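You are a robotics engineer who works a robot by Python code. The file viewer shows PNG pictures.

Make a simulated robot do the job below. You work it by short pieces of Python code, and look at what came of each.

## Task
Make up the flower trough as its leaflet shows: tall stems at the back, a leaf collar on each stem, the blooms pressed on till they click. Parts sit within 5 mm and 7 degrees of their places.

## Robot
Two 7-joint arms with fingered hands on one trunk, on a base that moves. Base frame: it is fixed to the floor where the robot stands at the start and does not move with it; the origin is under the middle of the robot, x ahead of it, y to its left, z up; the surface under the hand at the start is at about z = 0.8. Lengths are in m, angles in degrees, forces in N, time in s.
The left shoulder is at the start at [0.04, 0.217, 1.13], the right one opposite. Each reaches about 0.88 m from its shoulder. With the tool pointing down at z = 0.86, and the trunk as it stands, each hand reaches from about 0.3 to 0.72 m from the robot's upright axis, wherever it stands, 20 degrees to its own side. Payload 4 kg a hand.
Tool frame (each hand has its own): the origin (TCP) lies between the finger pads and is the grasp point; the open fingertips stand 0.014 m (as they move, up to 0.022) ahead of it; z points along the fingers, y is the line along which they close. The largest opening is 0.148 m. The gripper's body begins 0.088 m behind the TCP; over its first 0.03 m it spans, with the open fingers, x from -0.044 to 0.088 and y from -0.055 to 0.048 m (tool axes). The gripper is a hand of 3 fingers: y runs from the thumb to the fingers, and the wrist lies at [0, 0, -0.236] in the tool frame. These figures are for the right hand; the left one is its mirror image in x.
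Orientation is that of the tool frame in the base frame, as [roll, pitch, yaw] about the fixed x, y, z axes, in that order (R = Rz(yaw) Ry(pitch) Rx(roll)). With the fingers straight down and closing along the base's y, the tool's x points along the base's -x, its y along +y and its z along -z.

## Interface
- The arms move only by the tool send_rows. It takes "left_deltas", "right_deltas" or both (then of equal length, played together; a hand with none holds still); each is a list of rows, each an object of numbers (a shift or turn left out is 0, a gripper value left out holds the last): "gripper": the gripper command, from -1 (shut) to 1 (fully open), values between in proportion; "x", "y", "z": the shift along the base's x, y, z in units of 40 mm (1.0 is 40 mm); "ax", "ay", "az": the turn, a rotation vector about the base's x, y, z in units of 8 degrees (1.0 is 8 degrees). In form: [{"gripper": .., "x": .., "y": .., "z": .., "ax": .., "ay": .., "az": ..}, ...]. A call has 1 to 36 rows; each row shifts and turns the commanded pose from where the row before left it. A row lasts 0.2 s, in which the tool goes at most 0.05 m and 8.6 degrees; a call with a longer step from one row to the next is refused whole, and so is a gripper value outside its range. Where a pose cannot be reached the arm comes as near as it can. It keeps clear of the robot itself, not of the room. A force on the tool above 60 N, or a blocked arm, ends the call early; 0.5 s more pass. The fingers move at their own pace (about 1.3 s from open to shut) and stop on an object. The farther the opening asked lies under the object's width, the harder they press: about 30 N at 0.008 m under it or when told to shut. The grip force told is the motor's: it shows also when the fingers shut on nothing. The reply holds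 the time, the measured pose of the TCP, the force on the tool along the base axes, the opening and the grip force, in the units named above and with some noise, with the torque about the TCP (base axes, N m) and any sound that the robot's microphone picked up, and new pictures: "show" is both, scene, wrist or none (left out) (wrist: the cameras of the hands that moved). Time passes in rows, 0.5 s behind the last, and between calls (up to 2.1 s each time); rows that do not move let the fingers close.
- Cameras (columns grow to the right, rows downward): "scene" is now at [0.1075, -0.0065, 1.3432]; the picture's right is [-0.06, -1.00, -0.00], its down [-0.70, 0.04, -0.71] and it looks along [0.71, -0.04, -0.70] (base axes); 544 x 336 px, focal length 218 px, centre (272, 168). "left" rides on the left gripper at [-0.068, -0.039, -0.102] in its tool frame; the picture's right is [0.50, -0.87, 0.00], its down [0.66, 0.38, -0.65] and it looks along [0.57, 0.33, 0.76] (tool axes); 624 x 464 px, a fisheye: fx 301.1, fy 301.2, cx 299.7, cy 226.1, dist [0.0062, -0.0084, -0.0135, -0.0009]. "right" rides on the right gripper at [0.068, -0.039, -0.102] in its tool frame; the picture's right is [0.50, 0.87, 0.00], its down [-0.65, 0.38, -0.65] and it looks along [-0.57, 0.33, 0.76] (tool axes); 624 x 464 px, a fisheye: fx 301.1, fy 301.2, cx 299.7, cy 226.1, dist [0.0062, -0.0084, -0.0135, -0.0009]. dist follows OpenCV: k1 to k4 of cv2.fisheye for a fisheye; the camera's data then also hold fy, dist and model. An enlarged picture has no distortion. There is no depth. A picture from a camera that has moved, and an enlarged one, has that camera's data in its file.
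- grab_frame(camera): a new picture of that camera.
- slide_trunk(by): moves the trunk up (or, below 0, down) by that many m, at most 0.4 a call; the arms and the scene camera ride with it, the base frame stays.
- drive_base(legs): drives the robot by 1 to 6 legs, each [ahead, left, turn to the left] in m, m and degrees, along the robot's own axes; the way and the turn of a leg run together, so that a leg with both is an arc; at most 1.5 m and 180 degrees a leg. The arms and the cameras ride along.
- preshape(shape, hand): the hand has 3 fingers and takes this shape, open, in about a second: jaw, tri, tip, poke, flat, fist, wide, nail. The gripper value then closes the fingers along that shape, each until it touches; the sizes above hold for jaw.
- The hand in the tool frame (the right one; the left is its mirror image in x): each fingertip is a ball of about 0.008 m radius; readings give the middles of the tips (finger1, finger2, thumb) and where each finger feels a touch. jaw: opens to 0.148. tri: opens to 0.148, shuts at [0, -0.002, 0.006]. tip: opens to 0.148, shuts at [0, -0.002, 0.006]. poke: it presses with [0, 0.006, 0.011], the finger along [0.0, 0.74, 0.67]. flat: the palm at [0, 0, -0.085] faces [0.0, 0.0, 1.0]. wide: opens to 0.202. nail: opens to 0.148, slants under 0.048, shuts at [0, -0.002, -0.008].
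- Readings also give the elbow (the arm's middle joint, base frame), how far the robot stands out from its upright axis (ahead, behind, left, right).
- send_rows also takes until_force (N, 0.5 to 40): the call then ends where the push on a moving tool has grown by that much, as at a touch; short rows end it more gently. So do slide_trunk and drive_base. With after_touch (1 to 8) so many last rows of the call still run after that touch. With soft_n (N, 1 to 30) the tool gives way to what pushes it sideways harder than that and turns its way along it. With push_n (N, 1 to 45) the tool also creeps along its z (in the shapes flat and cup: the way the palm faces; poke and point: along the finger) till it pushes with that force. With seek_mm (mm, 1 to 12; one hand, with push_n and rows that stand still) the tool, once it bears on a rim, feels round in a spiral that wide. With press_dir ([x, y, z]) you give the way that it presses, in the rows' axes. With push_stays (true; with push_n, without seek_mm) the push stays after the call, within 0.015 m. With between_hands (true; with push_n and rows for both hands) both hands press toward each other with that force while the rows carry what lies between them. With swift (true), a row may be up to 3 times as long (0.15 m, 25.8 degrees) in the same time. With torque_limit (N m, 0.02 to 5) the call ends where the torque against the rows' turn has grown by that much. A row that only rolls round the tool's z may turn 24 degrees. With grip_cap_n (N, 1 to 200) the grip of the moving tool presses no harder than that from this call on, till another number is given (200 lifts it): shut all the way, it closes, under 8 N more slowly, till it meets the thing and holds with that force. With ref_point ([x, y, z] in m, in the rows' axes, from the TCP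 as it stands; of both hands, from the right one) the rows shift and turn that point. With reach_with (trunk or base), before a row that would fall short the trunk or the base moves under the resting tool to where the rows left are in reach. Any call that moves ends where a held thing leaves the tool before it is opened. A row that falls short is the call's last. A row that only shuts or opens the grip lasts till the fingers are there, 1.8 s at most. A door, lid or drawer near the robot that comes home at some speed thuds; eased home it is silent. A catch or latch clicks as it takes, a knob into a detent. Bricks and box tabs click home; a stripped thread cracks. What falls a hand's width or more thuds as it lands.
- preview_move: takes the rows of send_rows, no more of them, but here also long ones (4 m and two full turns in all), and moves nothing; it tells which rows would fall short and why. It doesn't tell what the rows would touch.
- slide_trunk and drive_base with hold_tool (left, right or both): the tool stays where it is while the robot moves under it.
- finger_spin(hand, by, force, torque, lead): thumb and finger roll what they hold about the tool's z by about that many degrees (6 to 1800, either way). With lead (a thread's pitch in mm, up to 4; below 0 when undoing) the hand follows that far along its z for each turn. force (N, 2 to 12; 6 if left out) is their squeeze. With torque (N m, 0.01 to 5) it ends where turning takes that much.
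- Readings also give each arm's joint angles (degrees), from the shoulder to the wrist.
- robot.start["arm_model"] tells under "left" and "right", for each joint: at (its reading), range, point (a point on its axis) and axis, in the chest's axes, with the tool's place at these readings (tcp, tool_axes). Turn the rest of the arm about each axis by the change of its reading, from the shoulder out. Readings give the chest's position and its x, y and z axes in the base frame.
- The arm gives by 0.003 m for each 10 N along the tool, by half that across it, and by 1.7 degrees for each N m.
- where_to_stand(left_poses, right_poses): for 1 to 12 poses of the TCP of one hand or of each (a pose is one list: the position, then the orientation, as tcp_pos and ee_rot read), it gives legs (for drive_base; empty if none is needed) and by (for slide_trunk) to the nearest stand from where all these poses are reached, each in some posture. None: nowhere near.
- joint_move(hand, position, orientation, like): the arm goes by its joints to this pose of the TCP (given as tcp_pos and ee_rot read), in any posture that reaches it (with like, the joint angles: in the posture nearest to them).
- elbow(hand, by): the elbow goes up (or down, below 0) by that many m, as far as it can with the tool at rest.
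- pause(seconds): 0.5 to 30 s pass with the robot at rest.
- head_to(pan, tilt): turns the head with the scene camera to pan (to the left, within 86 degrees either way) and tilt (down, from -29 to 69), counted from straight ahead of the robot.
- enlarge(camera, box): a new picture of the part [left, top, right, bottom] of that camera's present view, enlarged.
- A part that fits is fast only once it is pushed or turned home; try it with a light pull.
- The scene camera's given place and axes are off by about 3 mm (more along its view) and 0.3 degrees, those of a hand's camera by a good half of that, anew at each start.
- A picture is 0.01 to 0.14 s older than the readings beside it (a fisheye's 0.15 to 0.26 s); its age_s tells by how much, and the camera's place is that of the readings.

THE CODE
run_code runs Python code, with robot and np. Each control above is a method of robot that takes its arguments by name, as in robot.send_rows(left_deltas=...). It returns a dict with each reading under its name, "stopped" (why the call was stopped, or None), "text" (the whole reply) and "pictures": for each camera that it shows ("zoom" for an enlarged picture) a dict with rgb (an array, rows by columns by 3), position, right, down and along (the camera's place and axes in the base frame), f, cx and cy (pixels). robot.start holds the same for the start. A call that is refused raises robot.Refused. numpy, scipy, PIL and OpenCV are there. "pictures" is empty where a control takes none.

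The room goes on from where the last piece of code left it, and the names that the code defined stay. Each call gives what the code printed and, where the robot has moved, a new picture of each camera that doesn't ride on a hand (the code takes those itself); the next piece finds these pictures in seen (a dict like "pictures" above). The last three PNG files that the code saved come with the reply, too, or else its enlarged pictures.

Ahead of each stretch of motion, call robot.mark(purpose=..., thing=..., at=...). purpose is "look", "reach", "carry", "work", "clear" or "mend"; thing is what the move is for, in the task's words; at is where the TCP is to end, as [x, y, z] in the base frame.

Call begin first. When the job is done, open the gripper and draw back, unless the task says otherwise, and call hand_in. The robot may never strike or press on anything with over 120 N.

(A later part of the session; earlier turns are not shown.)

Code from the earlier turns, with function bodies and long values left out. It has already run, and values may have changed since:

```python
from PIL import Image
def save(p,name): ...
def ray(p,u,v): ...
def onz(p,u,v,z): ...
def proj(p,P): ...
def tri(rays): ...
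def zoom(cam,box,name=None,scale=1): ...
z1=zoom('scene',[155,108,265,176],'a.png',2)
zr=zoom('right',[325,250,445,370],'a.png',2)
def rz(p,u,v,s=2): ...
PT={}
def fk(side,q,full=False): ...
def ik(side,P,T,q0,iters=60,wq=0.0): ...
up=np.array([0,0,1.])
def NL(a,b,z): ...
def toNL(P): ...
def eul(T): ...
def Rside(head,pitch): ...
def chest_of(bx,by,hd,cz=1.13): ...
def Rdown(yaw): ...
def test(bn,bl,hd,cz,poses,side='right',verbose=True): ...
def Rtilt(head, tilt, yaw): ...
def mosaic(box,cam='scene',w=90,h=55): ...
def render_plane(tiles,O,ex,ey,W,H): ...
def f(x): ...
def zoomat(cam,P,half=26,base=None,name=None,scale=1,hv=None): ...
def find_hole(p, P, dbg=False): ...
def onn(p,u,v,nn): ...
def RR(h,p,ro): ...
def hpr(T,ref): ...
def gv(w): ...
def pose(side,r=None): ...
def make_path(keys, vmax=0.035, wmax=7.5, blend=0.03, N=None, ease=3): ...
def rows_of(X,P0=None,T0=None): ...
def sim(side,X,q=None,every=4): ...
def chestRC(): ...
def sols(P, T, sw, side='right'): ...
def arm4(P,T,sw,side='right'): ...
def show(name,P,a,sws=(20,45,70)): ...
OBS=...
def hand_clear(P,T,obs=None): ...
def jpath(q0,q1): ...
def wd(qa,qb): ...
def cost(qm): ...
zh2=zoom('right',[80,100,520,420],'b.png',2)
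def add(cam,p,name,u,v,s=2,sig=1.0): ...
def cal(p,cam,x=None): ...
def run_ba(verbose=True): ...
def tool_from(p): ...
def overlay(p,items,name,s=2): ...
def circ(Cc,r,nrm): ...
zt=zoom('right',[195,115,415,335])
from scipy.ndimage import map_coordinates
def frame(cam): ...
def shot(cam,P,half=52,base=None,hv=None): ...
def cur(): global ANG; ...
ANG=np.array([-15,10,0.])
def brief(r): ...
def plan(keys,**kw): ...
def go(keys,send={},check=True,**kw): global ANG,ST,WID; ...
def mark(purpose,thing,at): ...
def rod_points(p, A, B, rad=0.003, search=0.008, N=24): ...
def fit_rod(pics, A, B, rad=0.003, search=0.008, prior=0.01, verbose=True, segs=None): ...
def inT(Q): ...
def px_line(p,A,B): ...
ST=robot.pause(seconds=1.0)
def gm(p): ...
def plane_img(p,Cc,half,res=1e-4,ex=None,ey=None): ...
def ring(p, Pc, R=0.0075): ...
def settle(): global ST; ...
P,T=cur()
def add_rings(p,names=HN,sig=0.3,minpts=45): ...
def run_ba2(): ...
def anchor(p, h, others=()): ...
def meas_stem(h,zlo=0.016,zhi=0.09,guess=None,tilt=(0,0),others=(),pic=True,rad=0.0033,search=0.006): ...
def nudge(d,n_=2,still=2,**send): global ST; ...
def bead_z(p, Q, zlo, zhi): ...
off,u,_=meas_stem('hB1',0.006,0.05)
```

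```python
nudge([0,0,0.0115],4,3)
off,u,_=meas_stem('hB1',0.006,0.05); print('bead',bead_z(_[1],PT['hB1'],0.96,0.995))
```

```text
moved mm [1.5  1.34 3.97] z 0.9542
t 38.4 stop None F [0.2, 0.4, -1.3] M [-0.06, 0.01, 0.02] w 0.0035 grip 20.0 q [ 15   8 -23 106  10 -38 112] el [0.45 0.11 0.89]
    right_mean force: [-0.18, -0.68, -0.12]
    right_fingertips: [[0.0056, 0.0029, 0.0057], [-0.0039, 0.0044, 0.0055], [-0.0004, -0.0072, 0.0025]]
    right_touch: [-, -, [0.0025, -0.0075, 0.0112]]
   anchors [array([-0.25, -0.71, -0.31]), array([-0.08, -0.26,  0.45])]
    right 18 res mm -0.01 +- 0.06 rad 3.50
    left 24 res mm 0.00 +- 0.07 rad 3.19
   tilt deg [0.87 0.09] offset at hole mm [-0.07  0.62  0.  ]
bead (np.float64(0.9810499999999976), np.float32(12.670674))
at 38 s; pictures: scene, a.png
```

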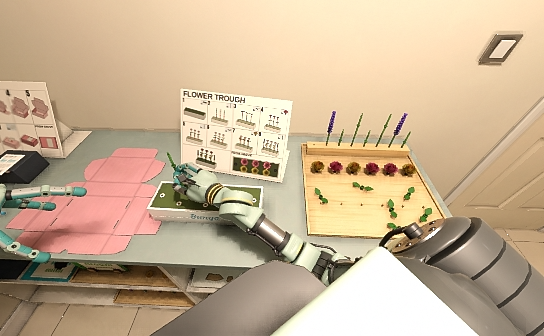

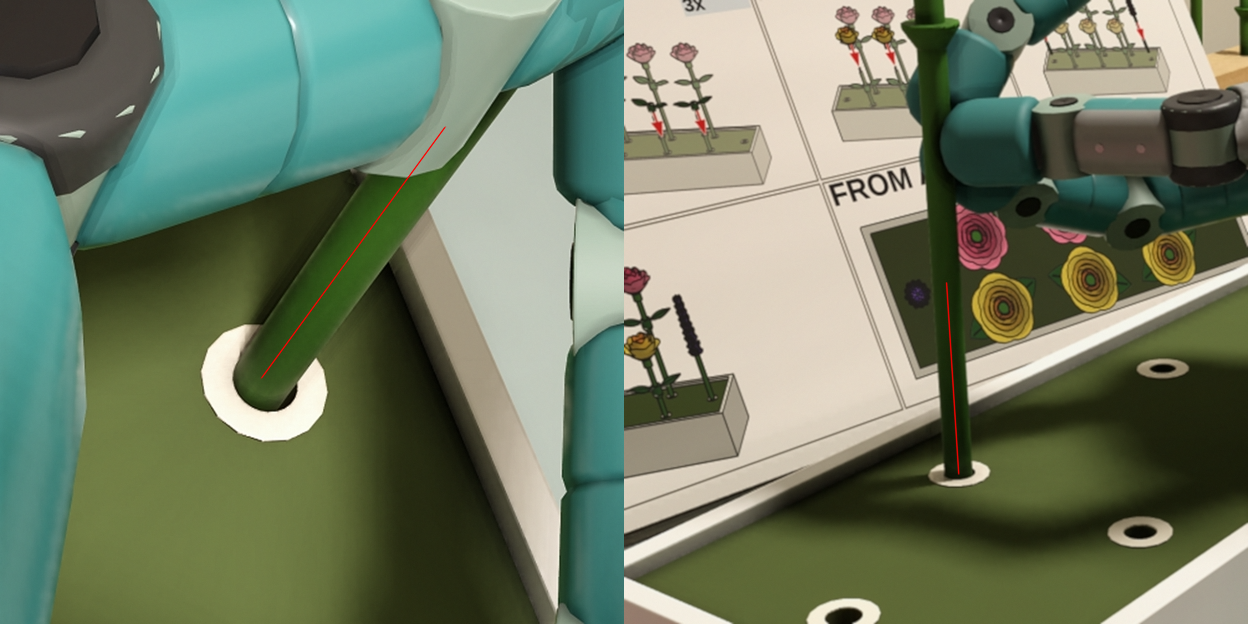

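```python
Ps,e=tri([rz(cal(z1,'scene'),900,502),rz(cal(zr,'right'),525,196)]); Pt,e2=tri([rz(cal(z1,'scene'),891,414),rz(cal(zr,'right'),561,324)]); Pb,e3=tri([rz(cal(z1,'scene'),905,561),rz(cal(zr,'right'),499,108)])
print('seam',Ps[2],'rim',Pt[2],'bottom',Pb[2],'hR',PT['hR'][2])
nudge([0,0,-0.0175],10,2,until_force=20.0)
off,u,_=meas_stem('hB1',0.006,0.05); print('bead',bead_z(_[1],PT['hB1'],0.96,0.995))
```

```text
seam 0.8312977977796459 rim 0.8711303809189436 bottom 0.8013562543979859 hR 0.8673317519209847
moved mm [ -1.35  -0.9  -12.9 ] z 0.9413
t 41.1 stop None F [-1.2, -2.4, 7.2] M [0.07, -0.04, 0.03] w 0.0035 grip 20.9 q [ 14   8 -23 104   9 -34 111] el [0.44 0.11 0.88]
    right_mean force: [-0.44, -1.56, 7.88]
    right_fingertips: [[0.0088, 0.0036, 0.007], [-0.002, 0.0047, 0.0041], [-0.0004, -0.0072, 0.0025]]
    right_touch: [-, -, [0.0026, -0.0049, 0.0108]]
   anchors [array([ 0.3 , -0.08,  0.2 ]), array([-0.08, -0.18,  0.29])]
    right 11 res mm 0.01 +- 0.04 rad 3.52
    left 24 res mm -0.00 +- 0.10 rad 3.23
   tilt deg [0.85 0.27] offset at hole mm [0.07 0.65 0.  ]
bead (np.float64(0.9772999999999981), np.float32(12.586772))
at 41 s; pictures: scene, a.png
```

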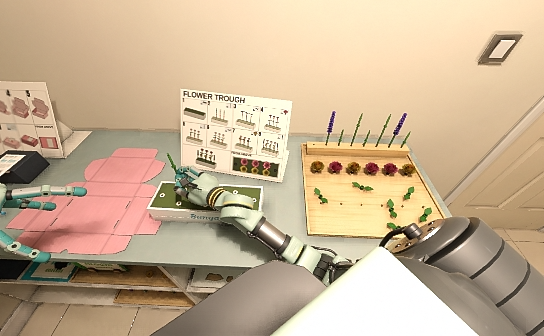

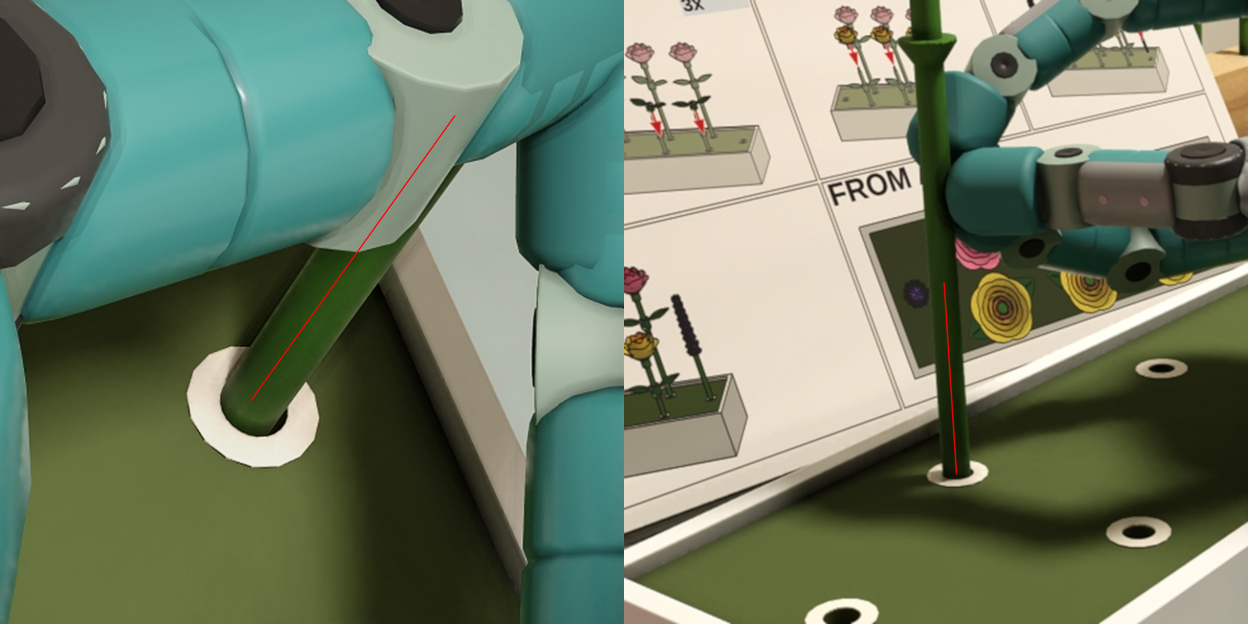

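```python
P,T=cur()
mark('clear','tall stem',P-T[:,2]*0.05)
ST=robot.send_rows(right_deltas=[dict(gripper=gv(0.046),z=0.1),dict()]); WID=0.046; brief(ST)
P,T=cur()
G=NL(0.9795,-0.0616,0.922); aG=(-13,5,0); TG=RR(*aG); PG=G-TG@np.array([0,-0.002,0.002])
keys=[(P-T[:,2]*0.06+[0,0,0.01],(36,7,0)),(NL(0.70,0.29,0.985),(38,8,0)),(NL(0.79,0.08,0.975),(15,8,0)),(PG-TG[:,2]*0.08+[0,0,0.012],aG),(PG-TG[:,2]*0.03,aG),(PG,aG)]
X,rows=plan(keys,vmax=0.035,wmax=6.5,blend=0.035); print(len(rows),min(hand_clear(x[:3],RR(*x[3:6]),OBS[:352]) for x in X)); sim('right',X)
print(robot.preview_move(right_deltas=rows)['text'])
off,u,_=meas_stem('hB1',0.006,0.05); print('bead',bead_z(_[1],PT['hB1'],0.96,0.995))
```

```text
t 42.1 stop None F [-0.2, 0.1, -0.6] M [-0.02, -0.02, 0.01] w 0.045 grip 0.0 q [ 14   8 -23 104   9 -35 111] el [0.44 0.11 0.88]
    right_fingertips: [[0.0274, 0.0155, 0.0055], [-0.0256, 0.0143, 0.0062], [0.0006, -0.0316, 0.0057]]
24 0.10759984967512237
0 [0.702 0.541 0.94 ] [ 14.   8. -23. 103.   9. -34. 111.] 0.0001 el [0.44 0.11 0.89] wr [0.57 0.35 0.97]
4 [0.676 0.448 0.963] [  5.  19. -20. 122.  18. -42. 115.] 0.0 el [0.44 0.02 0.89] wr [0.55 0.25 0.99]
8 [0.697 0.312 0.982] [-10.  42.  -6. 131.  28. -30. 118.] 0.0001 el [ 0.45 -0.13  0.96] wr [0.58 0.11 1.01]
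12 [0.746 0.183 0.98 ] [-30.  46.  15. 128.  27. -19. 119.] 0.0 el [ 0.41 -0.2   1.  ] wr [0.59 0.01 1.01]
16 [0.805 0.059 0.97 ] [-37.  43.  29. 118.  27. -13. 120.] 0.0 el [ 0.37 -0.21  1.01] wr [ 0.61 -0.07  1.  ]
20 [ 0.884 -0.053  0.946] [-25.  35.  34. 102.  22. -15. 118.] 0.0 el [ 0.38 -0.17  0.96] wr [ 0.65 -0.1   0.97]
24 [ 0.978 -0.064  0.922] [ -7.  41.  25.  79.  19.  -8. 115.] 0.0 el [ 0.47 -0.13  0.96] wr [ 0.75 -0.1   0.94]
every row is in reach
right fingertips at the last pose, as now bent (base frame): [[0.894, -0.427, 0.949], [0.89, -0.426, 0.897], [0.903, -0.381, 0.923]]
   anchors [array([ 0.32, -0.23,  0.19]), array([ 0.23,  0.14, -0.09])]
    right 24 res mm 0.01 +- 0.07 rad 3.48
    left 24 res mm 0.03 +- 0.14 rad 3.25
   tilt deg [-0.18 -0.68] offset at hole mm [-0.37 -0.22  0.  ]
bead (np.float64(0.977749999999998), np.float32(13.049515))
at 42 s; pictures: scene, a.png
```

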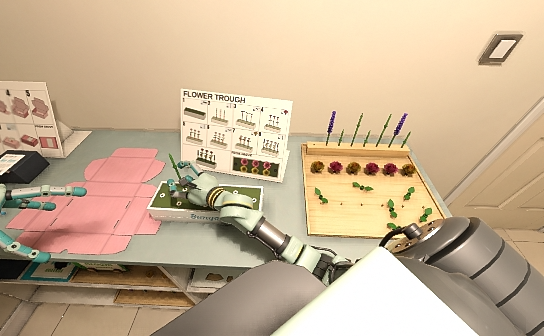

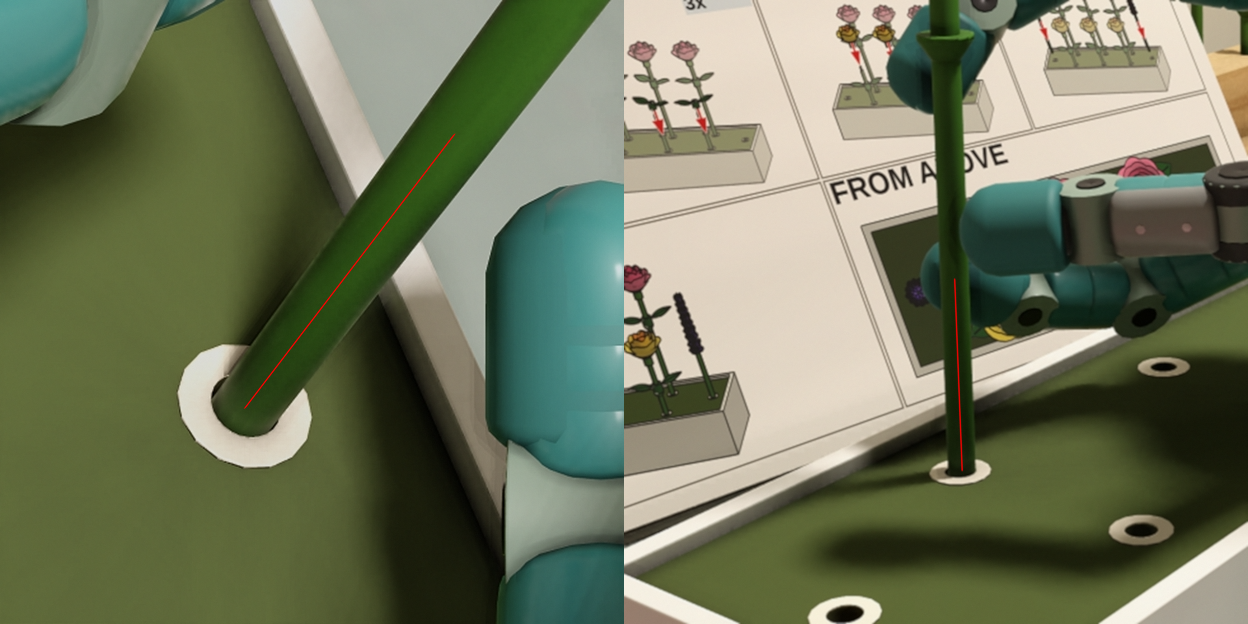

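```python
aG=(-17,7,0); TG=RR(*aG); PG=G-TG@np.array([0,-0.002,0.002])
keys=[(P-T[:,2]*0.06+[0,0,0.01],(36,8,0)),(NL(0.70,0.29,0.985),(36,12,0)),(NL(0.79,0.08,0.975),(10,14,0)),(PG-TG[:,2]*0.08+[0,0,0.012],(-17,10,0)),(PG-TG[:,2]*0.03,aG),(PG,aG)]
mark('reach','tall stem',PG)
go(keys,vmax=0.035,wmax=6.5,blend=0.035,ease=4); settle()
def see_stem(G,half=110,name='a.png',zlo=-0.055,zhi=0.015):
    P,T=cur(); p=shot('right',G,half)
    rp=rod_points(p,G+[0,0,zlo],G+[0,0,zhi],0.0034,0.008)
    ys=[]
    for uv,t,w,ppm in rp:
        o,d=ray(p,*uv); hz=T[:,2]*[1,1,0]; hz/=np.linalg.norm(hz); Q=o+d*((G-o)@hz)/(d@hz); ys.append((Q-G)@T[:,1])
    dy=np.median(ys); print('   stem in tool (depth assumed)',(T.T@(G+T[:,1]*dy-P)*1e3).round(1),'n',len(rp),'rad',round(1e3*np.median([x[2] for x in rp]),2))
    overlay(p,[([G+[0,0,zlo],G+[0,0,zhi]],(255,0,0))],name); return dy,p
dy,p=see_stem(G)
```

```text
rows 25 at [ 0.9779 -0.0662  0.9229] err mm [ 0.3 -2.4  0.6] ang [-17.    7.2   0.1]
t 48.3 stop None F [-0.5, -0.5, -0.2] M [-0.01, 0.01, 0.0] w 0.0451 grip 0.1 q [ -5  37  29  84  16 -18 118] el [ 0.46 -0.12  0.95]
    right_fingertips: [[0.0274, 0.0155, 0.0055], [-0.0256, 0.0143, 0.0062], [-0.0003, -0.0311, 0.006]]
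   stem in tool (depth assumed) [-0.6 -3.7  2.1] n 23 rad 3.42
at 49 s; pictures: scene, a.png
```

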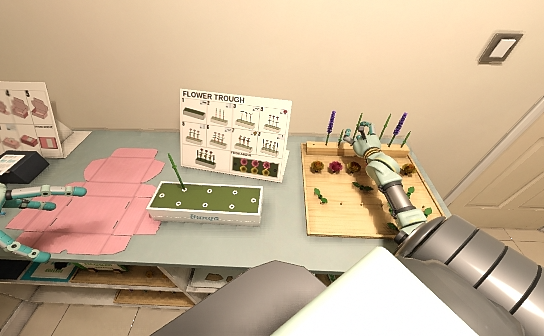

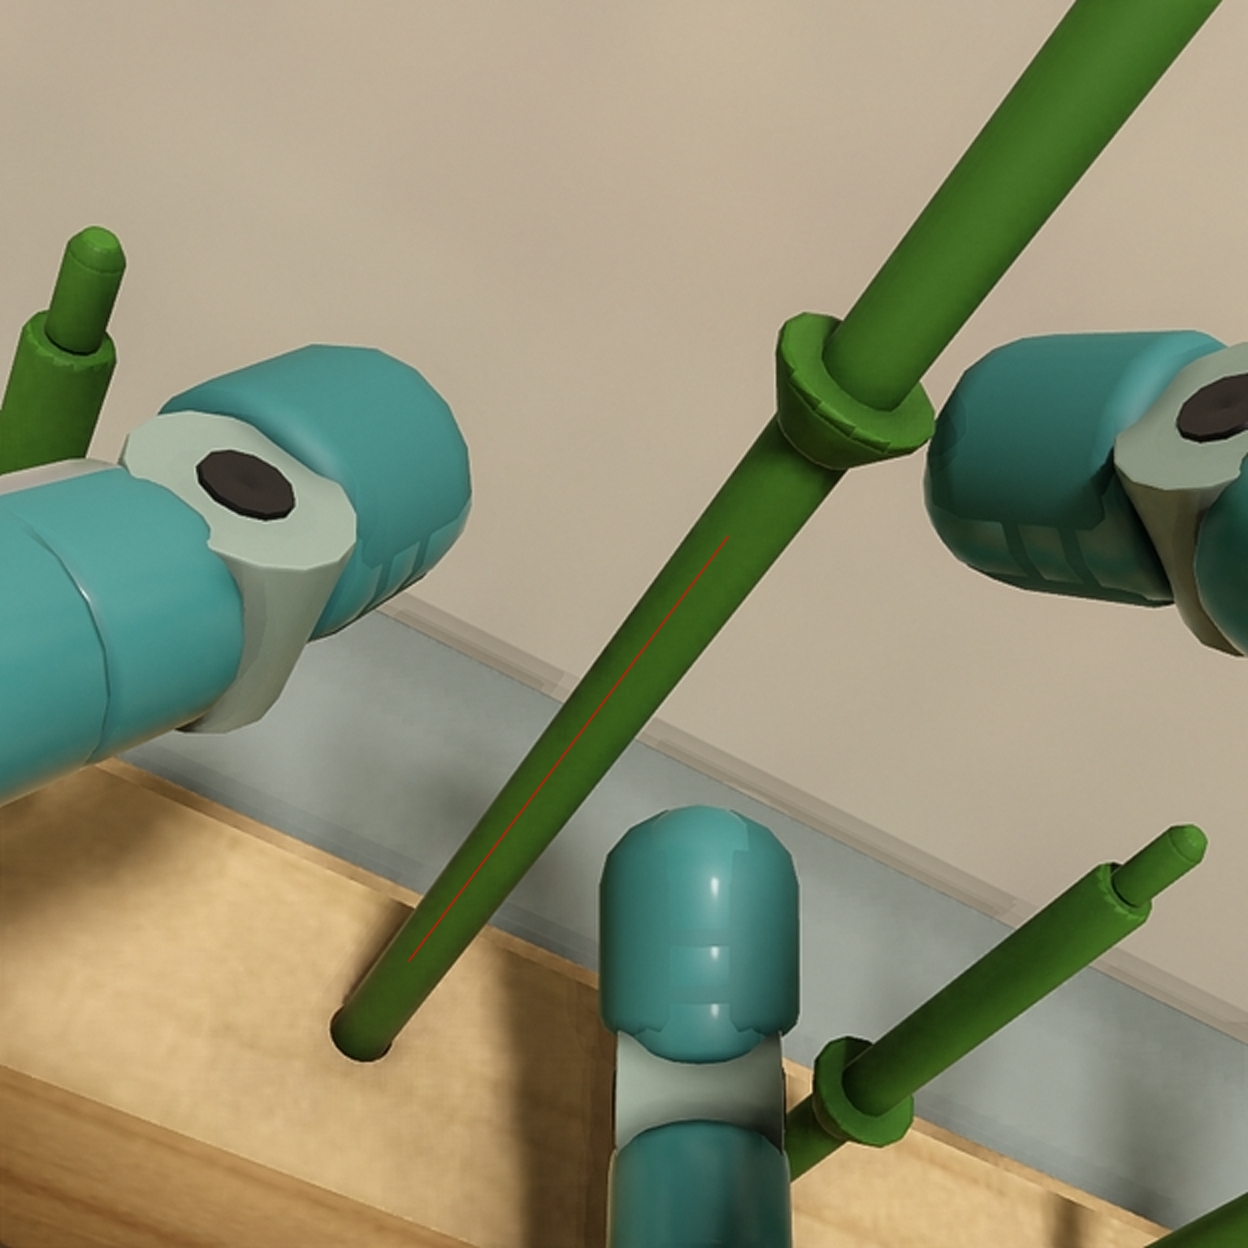

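```python
P,T=cur(); d=-T[:,1]*0.0012/0.04
ST=robot.send_rows(right_deltas=[dict(gripper=-1,x=float(d[0]),y=float(d[1]))]+[dict()]*5,grip_cap_n=12); brief(ST); WID=0
dy,p=see_stem(G)
```

```text
t 50.5 stop None F [-1.1, -0.8, 0.0] M [-0.02, -0.02, -0.02] w 0.0044 grip 10.4 q [ -5  37  29  84  16 -18 118] el [ 0.47 -0.11  0.95]
    right_mean force: [-0.04, 0.21, -0.06]
    right_fingertips: [[0.0083, 0.0042, 0.0069], [-0.0059, 0.0046, 0.0067], [0.0003, -0.0143, 0.0067]]
    right_touch: [-, [-0.0046, 0.0003, 0.0046], [0.0002, -0.0068, 0.0033]]
   stem in tool (depth assumed) [ 0.3 -3.3  0.3] n 23 rad 3.31
at 50 s; pictures: scene, a.png
```

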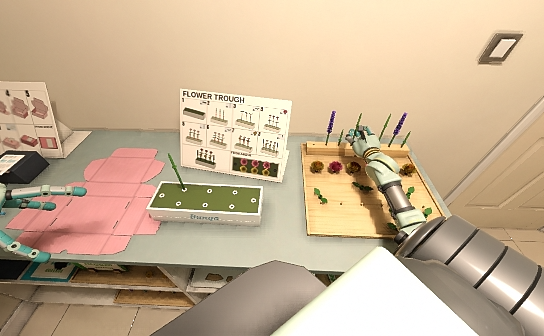

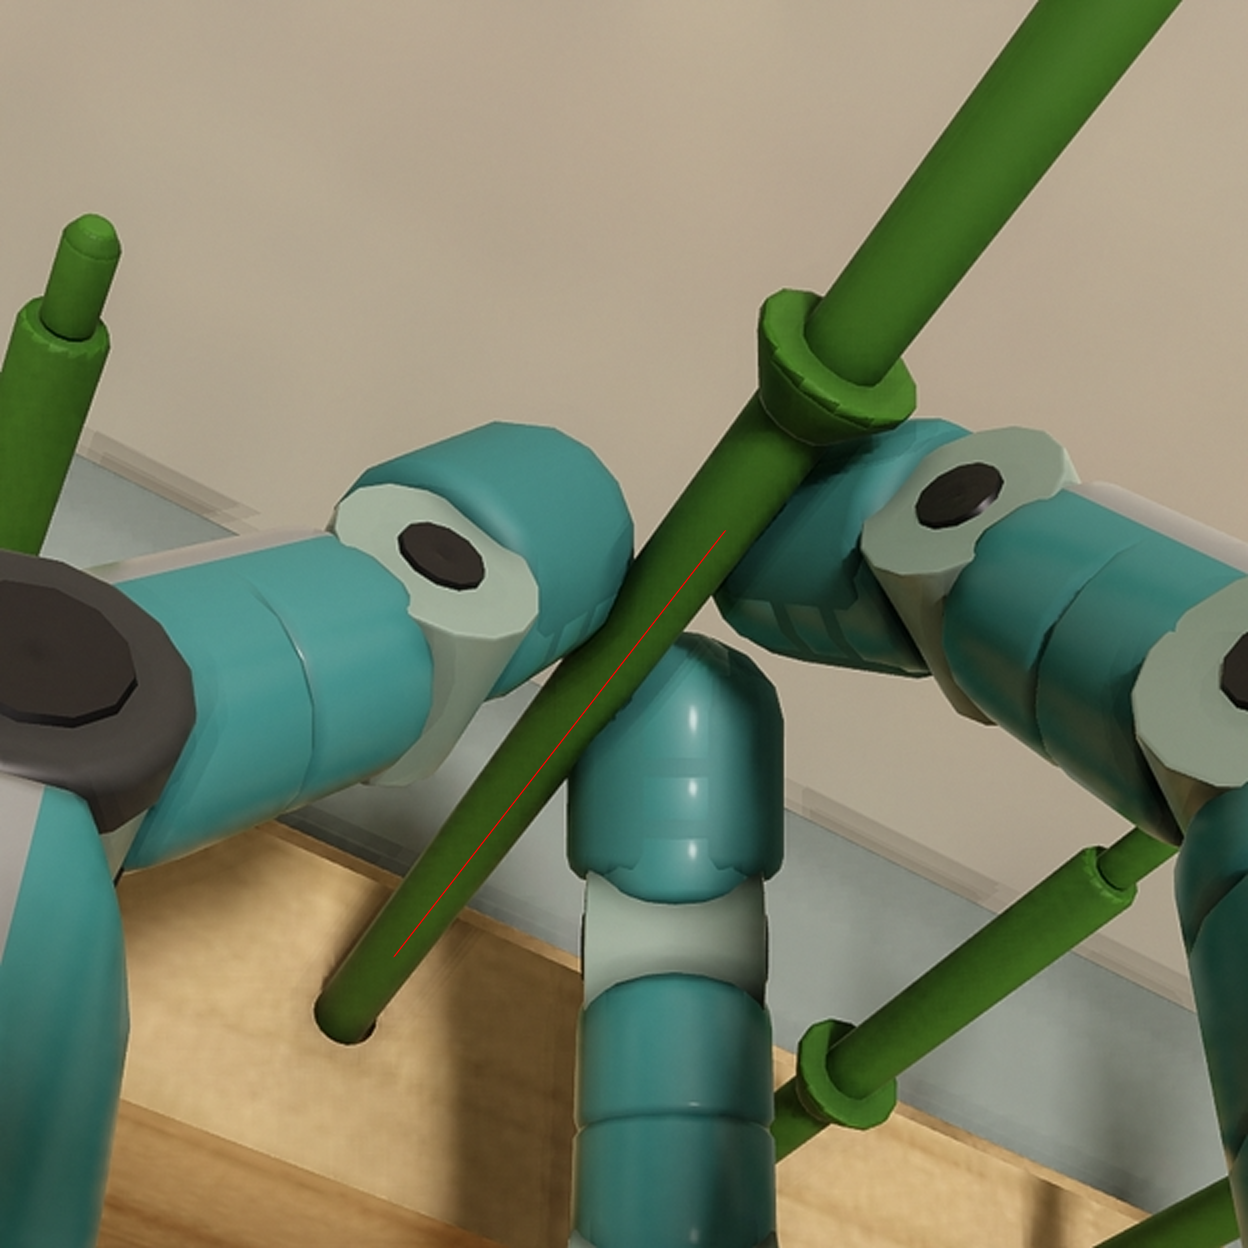

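```python
P,T=cur()
mark('carry','tall stem',P+[0,0,0.065])
go([(P+[0,0,0.065],)],vmax=0.016); settle(); brief(ST)
def held_stem(c_tool=(0,-0.0035,0.003),lo=-0.09,hi=0.07,name='a.png'):
    P,T=cur(); Rf=frame('right'); c0=P+T@np.array(c_tool)
    pics=[shot('right',c0+[0,0,-0.04],110,Rf),shot('right',c0+[0,0,0.03],110,Rf),shot('left',c0+[0,0,-0.02]),shot('scene',c0+[0,0,-0.02])]
    A,B=fit_rod(pics,c0+[0,0,lo],c0+[0,0,hi],rad=0.0033,search=0.010)
    u=(B-A)/np.linalg.norm(B-A); a,b=T.T@(A-P),T.T@(B-P); m=a+(b-a)*(-a[0])/(b[0]-a[0])
    print('   tilt',np.degrees(u[:2]).round(2),'in tool at x=0',(m*1e3).round(1),'dir',(T.T@u).round(4))
    ims=[overlay(p,[([A,B],(255,0,0))],None,1) for p in pics]
    ims[3]=np.pad(ims[3],((0,624-336),(0,80),(0,0))); ims[2]=ims[2][::-1,::-1]
    Image.fromarray(np.vstack([np.hstack(ims[:2]),np.hstack(ims[2:])])).save(name)
    return m,T.T@u
m,ut=held_stem()
```

```text
rows 7 at [ 0.9777 -0.063   0.9877] err mm [-1.5  1.1  0.9] ang [-17.    7.2   0. ]
t 52.7 stop stopped in row 7 (right hand): the held thing left the tool; the commanded pose is now the measured one F [-0.9, -0.2, -0.3] M [0.02, 0.01, -0.01] w 0.0008 grip 8.8 q [ -7  41  31  94  21 -30 124] el [ 0.47 -0.13  0.96]
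    right_fingertips: [[0.0046, 0.0022, 0.0032], [-0.0035, 0.0013, 0.0048], [0.0, -0.006, 0.006]]
    stopped in row 7 (right hand): the held thing left the tool; the commanded pose is now the measured one
t 53.3 stop None F [-0.2, 0.5, -0.4] M [0.01, -0.04, -0.01] w 0.0008 grip 11.8 q [ -7  41  31  93  21 -30 124] el [ 0.47 -0.13  0.96]
    right_mean force: [-0.04, 0.02, 0.36]
    right_fingertips: [[0.0041, 0.002, 0.0028], [-0.0035, 0.0013, 0.0048], [0.0008, -0.0057, 0.0043]]
    right 10 res mm 0.00 +- 0.58 rad 3.37
    right 1 res mm 0.01 +- 0.00 rad 3.67
    left 1 res mm 0.00 +- 0.00 rad 3.04
    scene 0
   tilt [13.91 12.32] in tool at x=0 [  0.  -29.7 -24.6] dir [ 0.9595 -0.2773  0.049 ]
at 53 s; pictures: scene, a.png
```

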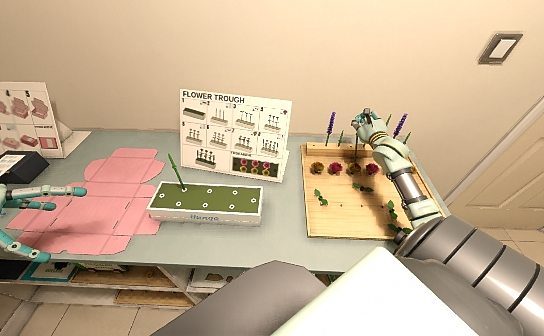

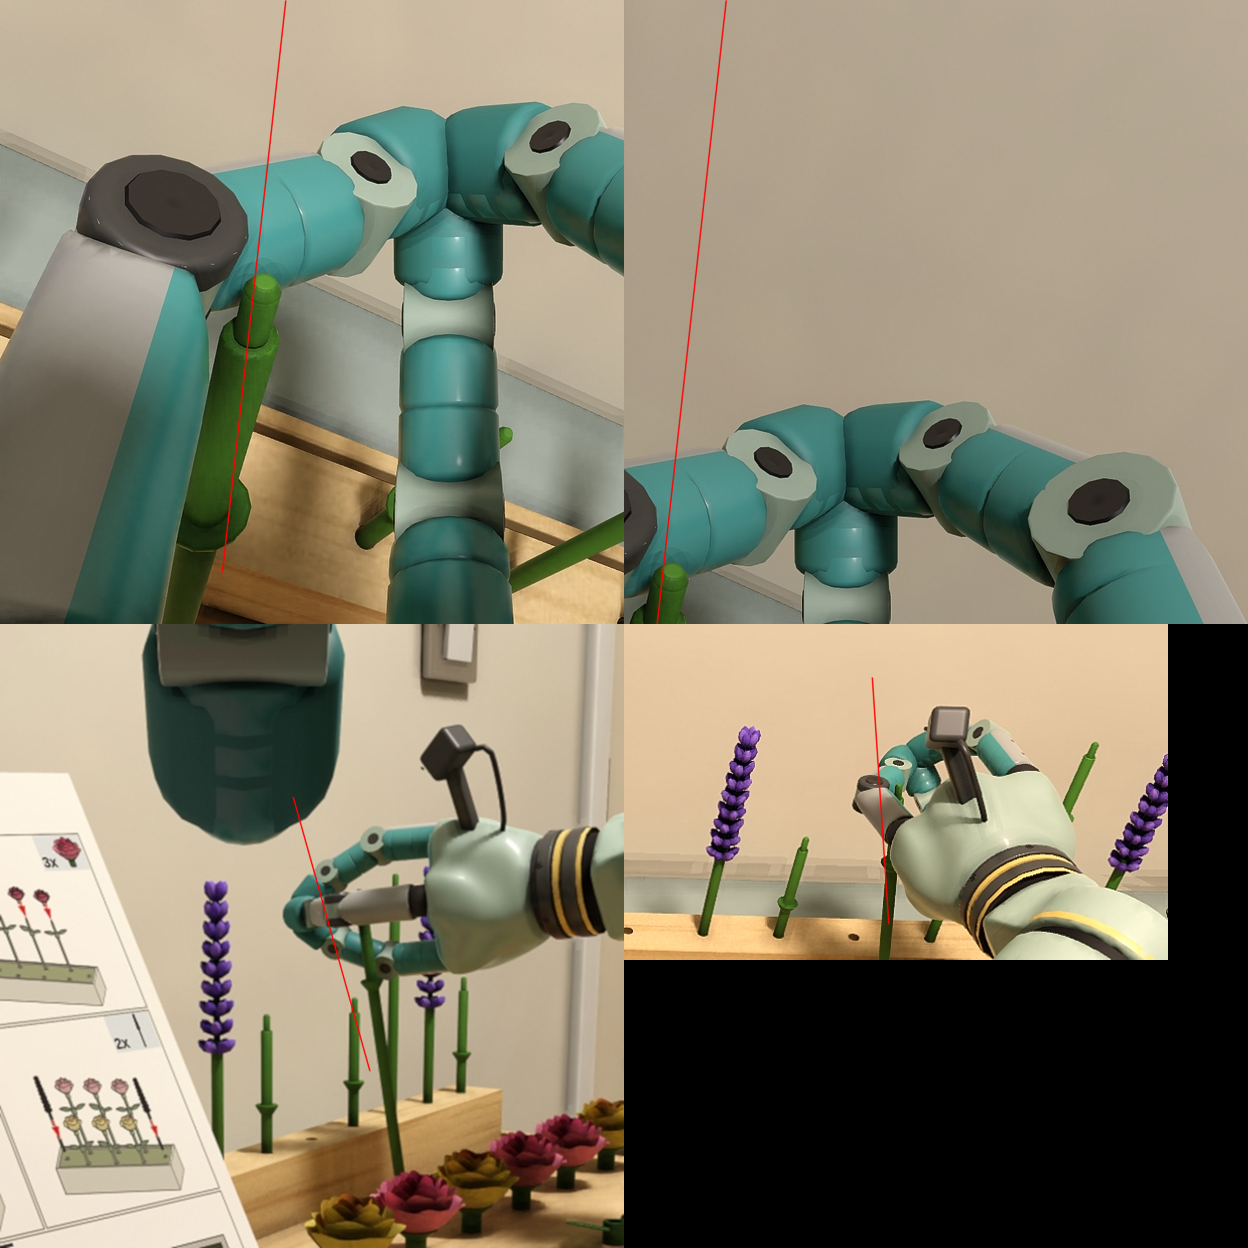

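```python
P,T=cur(); print(toNL(P),ANG)
Rf=frame('right'); save(Rf,'c.png')
pl=shot('left',NL(0.93,-0.06,0.90),45); overlay(pl,[],'a.png')
ps=shot('scene',NL(0.93,-0.06,0.88)); overlay(ps,[],'b.png')
pr=shot('right',NL(0.935,-0.05,0.94),90,Rf); overlay(pr,[],'c.png');
```

```text
[ 0.9777 -0.063   0.9876] [-16.9808   7.2299   0.0476]
at 53 s; pictures: a.png, b.png, c.png
```

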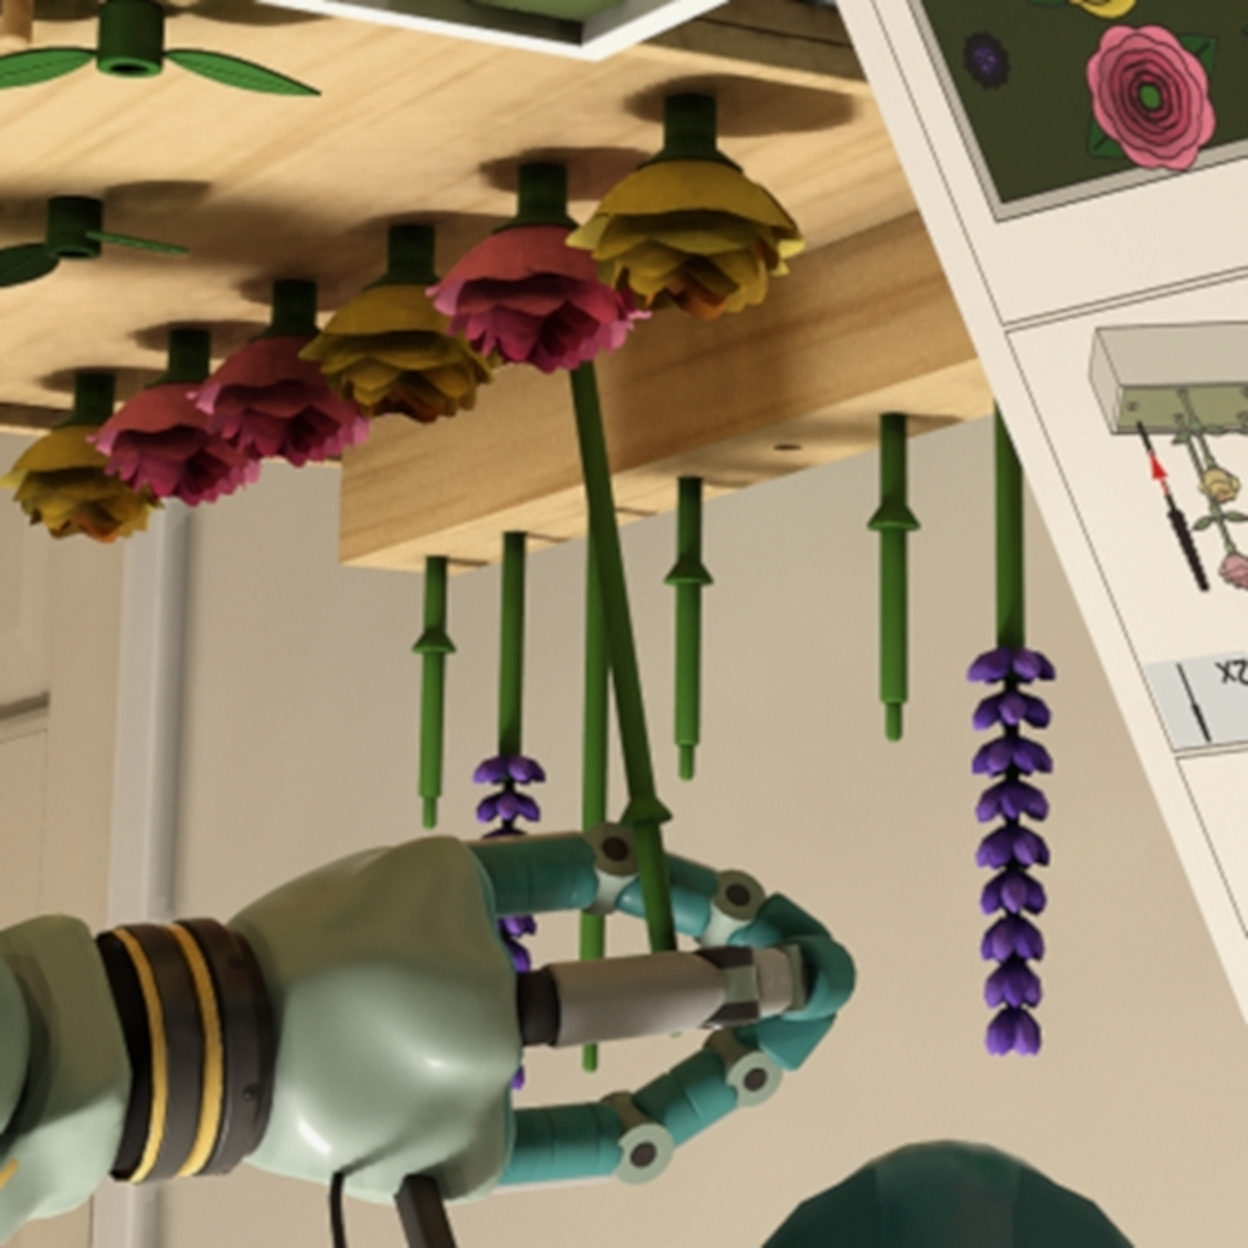

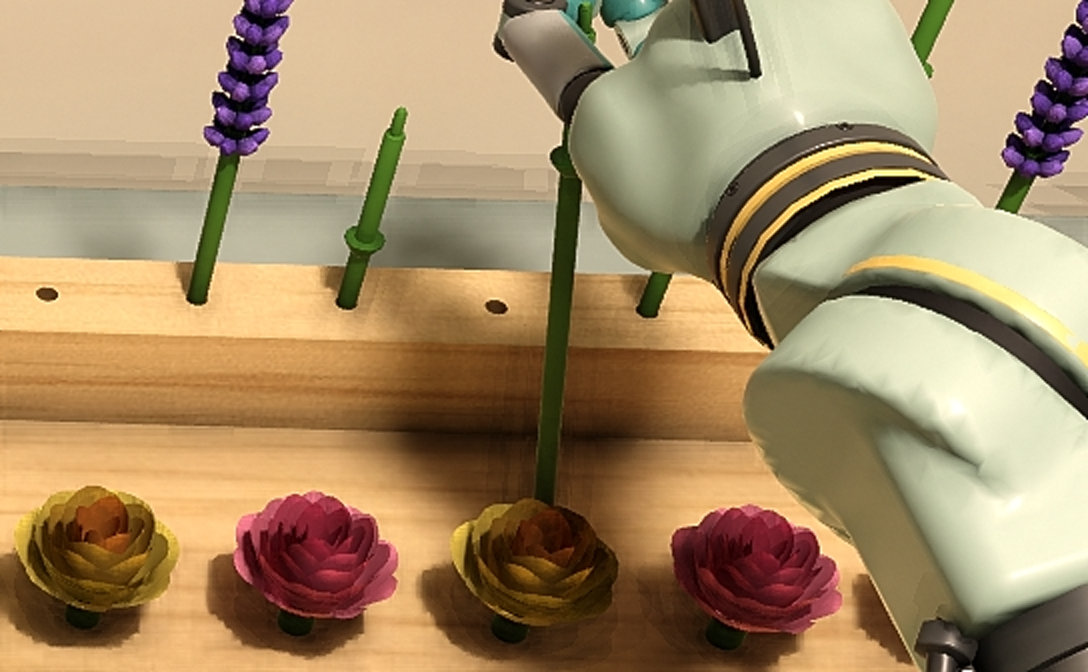

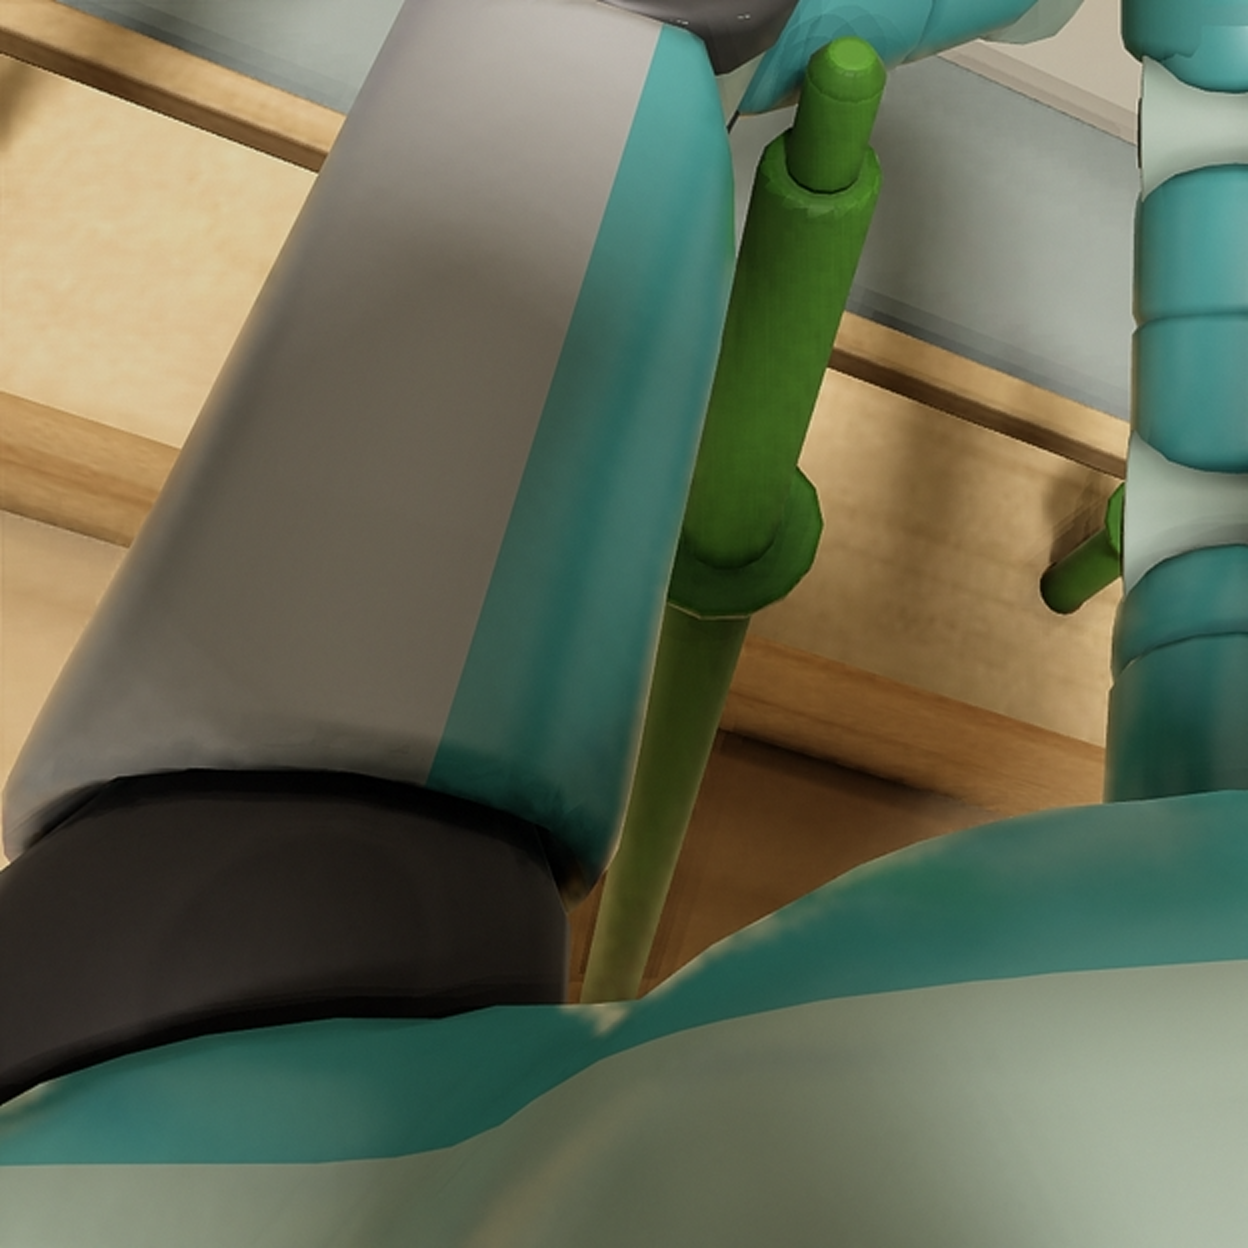

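```python
Bd,e=tri([rz(pl,648,815),rz(pr,737,535),rz(ps,570,160)]); print('bead',toNL(Bd),e,inT(Bd))
Tp,e=tri([rz(pl,678,1036),rz(pr,851,55),rz(ps,585,5)]); print('top',toNL(Tp),e,inT(Tp))
u=(Tp-Bd)/np.linalg.norm(Tp-Bd)
A,B=fit_rod([pl,ps,pr],Bd-u*0.11,Bd+u*0.035,rad=0.0033); u=(B-A)/np.linalg.norm(B-A); print(toNL(A),toNL(B),toNL(u),np.degrees(np.arccos(u[2])))
Bd=A+u*((Bd-A)@u); Ft=Bd-u*0.145; print('foot',toNL(Ft),'bead',toNL(Bd),'u in tool',T.T@u)
for s_ in (0.0,0.02,0.03,0.044,0.056): print(s_,inT(Bd+u*s_))
for nm,uv in dict(b1=(82,620),b2=(296,627),b3=(511,633),b4=(724,640)).items(): print(nm,toNL(onz(ps,(uv[0]+.5)/2-.5,(uv[1]+.5)/2-.5,0.812)))
print(toNL(tri([rz(pl,690,100),rz(ps,82,618)])[0]),toNL(tri([rz(pl,411,229),rz(ps,511,631)])[0]))
```

```text
bead [ 0.9273 -0.0477  0.9517] [0.0006366290836180344, 0.00098027554078849, 0.0003723067803575082] [-0.0418 -0.0187 -0.0443]
top [ 0.9307 -0.0371  1.0056] [0.0007267216014277071, 0.0007238342136769695, 0.00027323515026710397] [ 0.0122 -0.0291 -0.047 ]
    left 12 res mm -0.04 +- 0.21 rad 3.28
    scene 0
    right 8 res mm -0.01 +- 0.51 rad 3.45
[ 0.9193 -0.0698  0.8443] [ 0.9295 -0.0408  0.986 ] [0.0699 0.2006 0.9772] 12.266918300231861
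foot [ 0.9169 -0.0769  0.8101] bead [ 0.927  -0.0478  0.9518] u in tool [ 0.9798 -0.1961 -0.0399]
0.0 [-0.0418 -0.0187 -0.0446]
0.02 [-0.0222 -0.0226 -0.0454]
0.03 [-0.0124 -0.0246 -0.0458]
0.044 [ 0.0013 -0.0273 -0.0464]
0.056 [ 0.0131 -0.0297 -0.0469]
b1 [0.8576 0.0883 0.812 ]
b2 [0.8576 0.0182 0.812 ]
b3 [ 0.8581 -0.052   0.812 ]
b4 [ 0.8582 -0.1213  0.812 ]
[0.8607 0.0876 0.8096] [ 0.8611 -0.0533  0.8096]
at 53 s; pictures: none, as the robot has not moved
```

```python
P,T=cur(); FT=Ft.copy()
Pn=P+T[:,1]*0.028+[0,0,-0.014]
mark('mend','tall stem',Pn)
go([(Pn,)],vmax=0.006); settle()
def see_loose(top_guess,name='a.png'):
    global FT
    P,T=cur(); u=(top_guess-FT)/np.linalg.norm(top_guess-FT)
    pl=shot('left',FT+u*0.12,45); ps=shot('scene',FT+u*0.11); pr=shot('right',FT+u*0.165,110)
    A,B=fit_rod([pl,ps,pr],FT+u*0.04,FT+u*0.185,rad=0.0033,search=0.012); u=(B-A)/np.linalg.norm(B-A)
    F=A+u*(0.810-A[2])/u[2]; print('   foot',toNL(F),'u',toNL(u),'lean',np.degrees(np.arccos(u[2])).round(1),'top in tool',(T.T@(F+u*0.2-P)*1e3).round(1),'u tool',T.T@u)
    ims=[overlay(p,[([F,F+u*0.2],(255,0,0))],None,1) for p in (pr,pl,ps)]
    ims[2]=np.pad(ims[2],((0,0),(0,1248-544),(0,0))); ims[1]=ims[1][::-1,::-1]
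    Image.fromarray(np.vstack([np.hstack(ims[:2]),ims[2]])).save(name)
    return F,u,(pr,pl,ps)
P,T=cur()
F,u,pp=see_loose(P+T@np.array([0,-0.002,-0.010]))
```

```text
rows 8 at [ 0.9799 -0.0923  0.9723] err mm [ 0.2 -1.3 -1.2] ang [-17.    7.1   0.2]
t 55.4 stop None F [-0.2, -0.4, 0.0] M [0.0, -0.05, 0.01] w 0.0008 grip 11.9 q [-10  43  31  88  22 -23 122] el [ 0.47 -0.15  0.98]
    right_fingertips: [[0.0041, 0.002, 0.0028], [-0.0035, 0.0013, 0.0048], [0.0008, -0.0057, 0.0043]]
    left 16 res mm -0.02 +- 1.22 rad 3.20
    scene 9 res mm -0.11 +- 0.35 rad 3.50
    right 16 res mm 0.02 +- 0.13 rad 3.39
   foot [ 0.9167 -0.0752  0.81  ] u [ 0.2824 -0.0821  0.9558] lean 17.1 top in tool [ 27.8  -1.1 -10.2] u tool [0.9828 0.0991 0.1556]
at 56 s; pictures: scene, a.png
```

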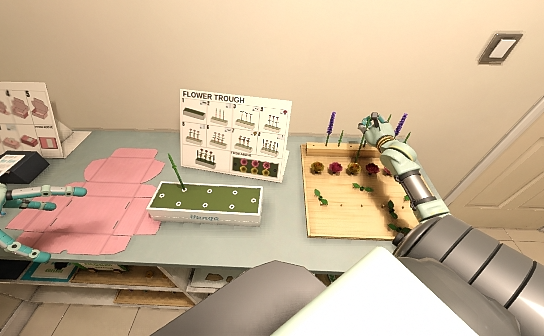

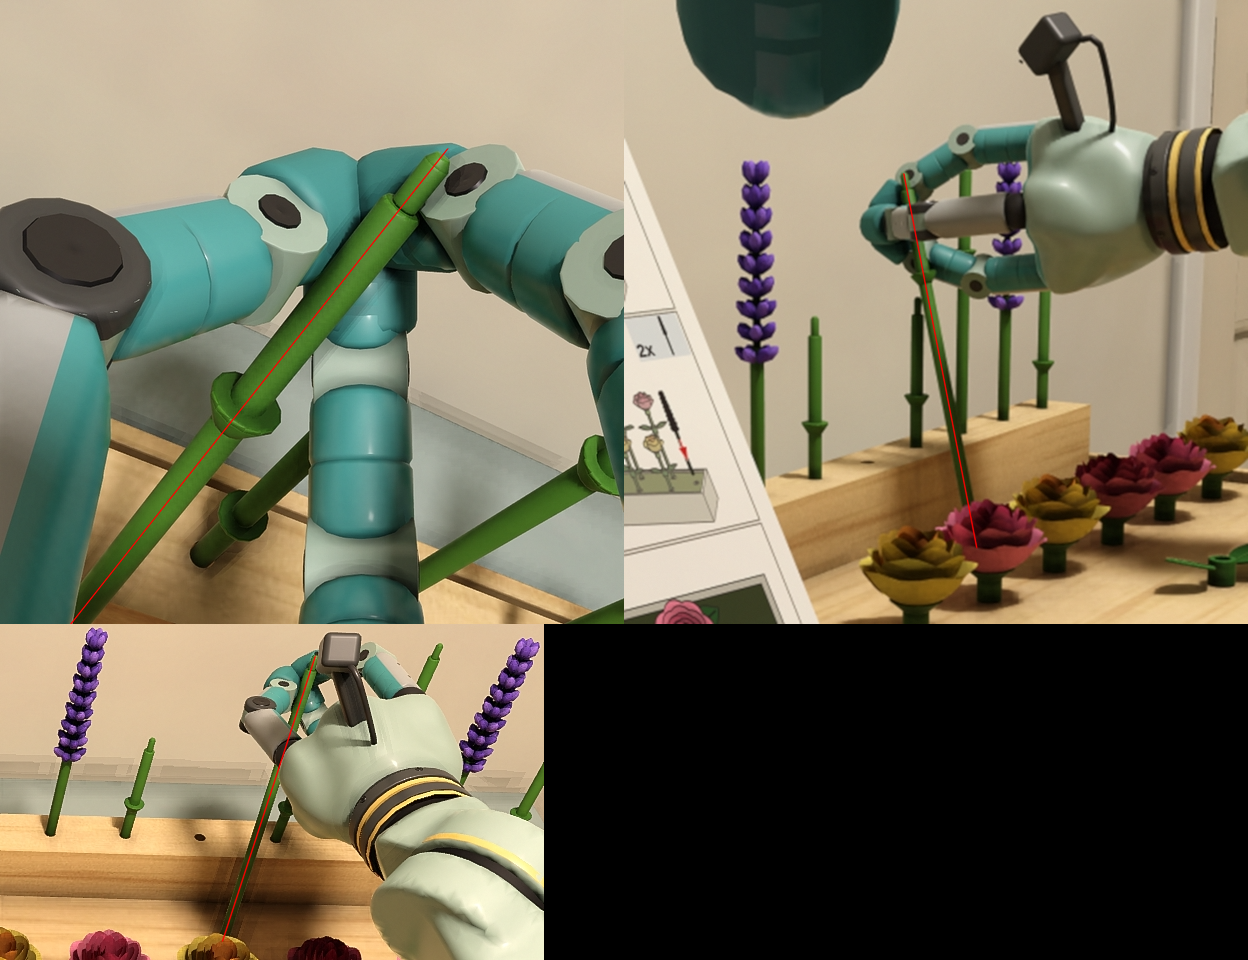

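```python
def cap_rz(p,u,v,P,T,s=1,xoff=0.0105):
    o,d=rz(p,u,v,s); o=T.T@(o-P); d=T.T@d; Q=o+d*(xoff-o[0])/d[0]; return -Q[1]*1e3,Q[2]*1e3
print('closed distal',cap_rz(pp[0],277,210,P,T),'knuckle',cap_rz(pp[0],75,248,P,T))
P_,T_=tool_from(zt); print('w44 distal',cap_rz(cal(zt,'right'),139,334,P_,T_,2))
P_,T_=tool_from(zh2); print('w44 distal',cap_rz(cal(zh2,'right'),460,398,P_,T_,2),'knuckle',cap_rz(cal(zh2,'right'),290,440,P_,T_,2))
```

```text
closed distal (np.float64(18.710140948924302), np.float64(-16.531072152852737)) knuckle (np.float64(40.74116237885362), np.float64(-39.674646662332904))
w44 distal (np.float64(39.040482481518254), np.float64(-16.712582457044697))
w44 distal (np.float64(39.45313510697456), np.float64(-17.162751098609206)) knuckle (np.float64(57.151912302446235), np.float64(-43.68055700728793))
at 56 s; pictures: none, as the robot has not moved
```

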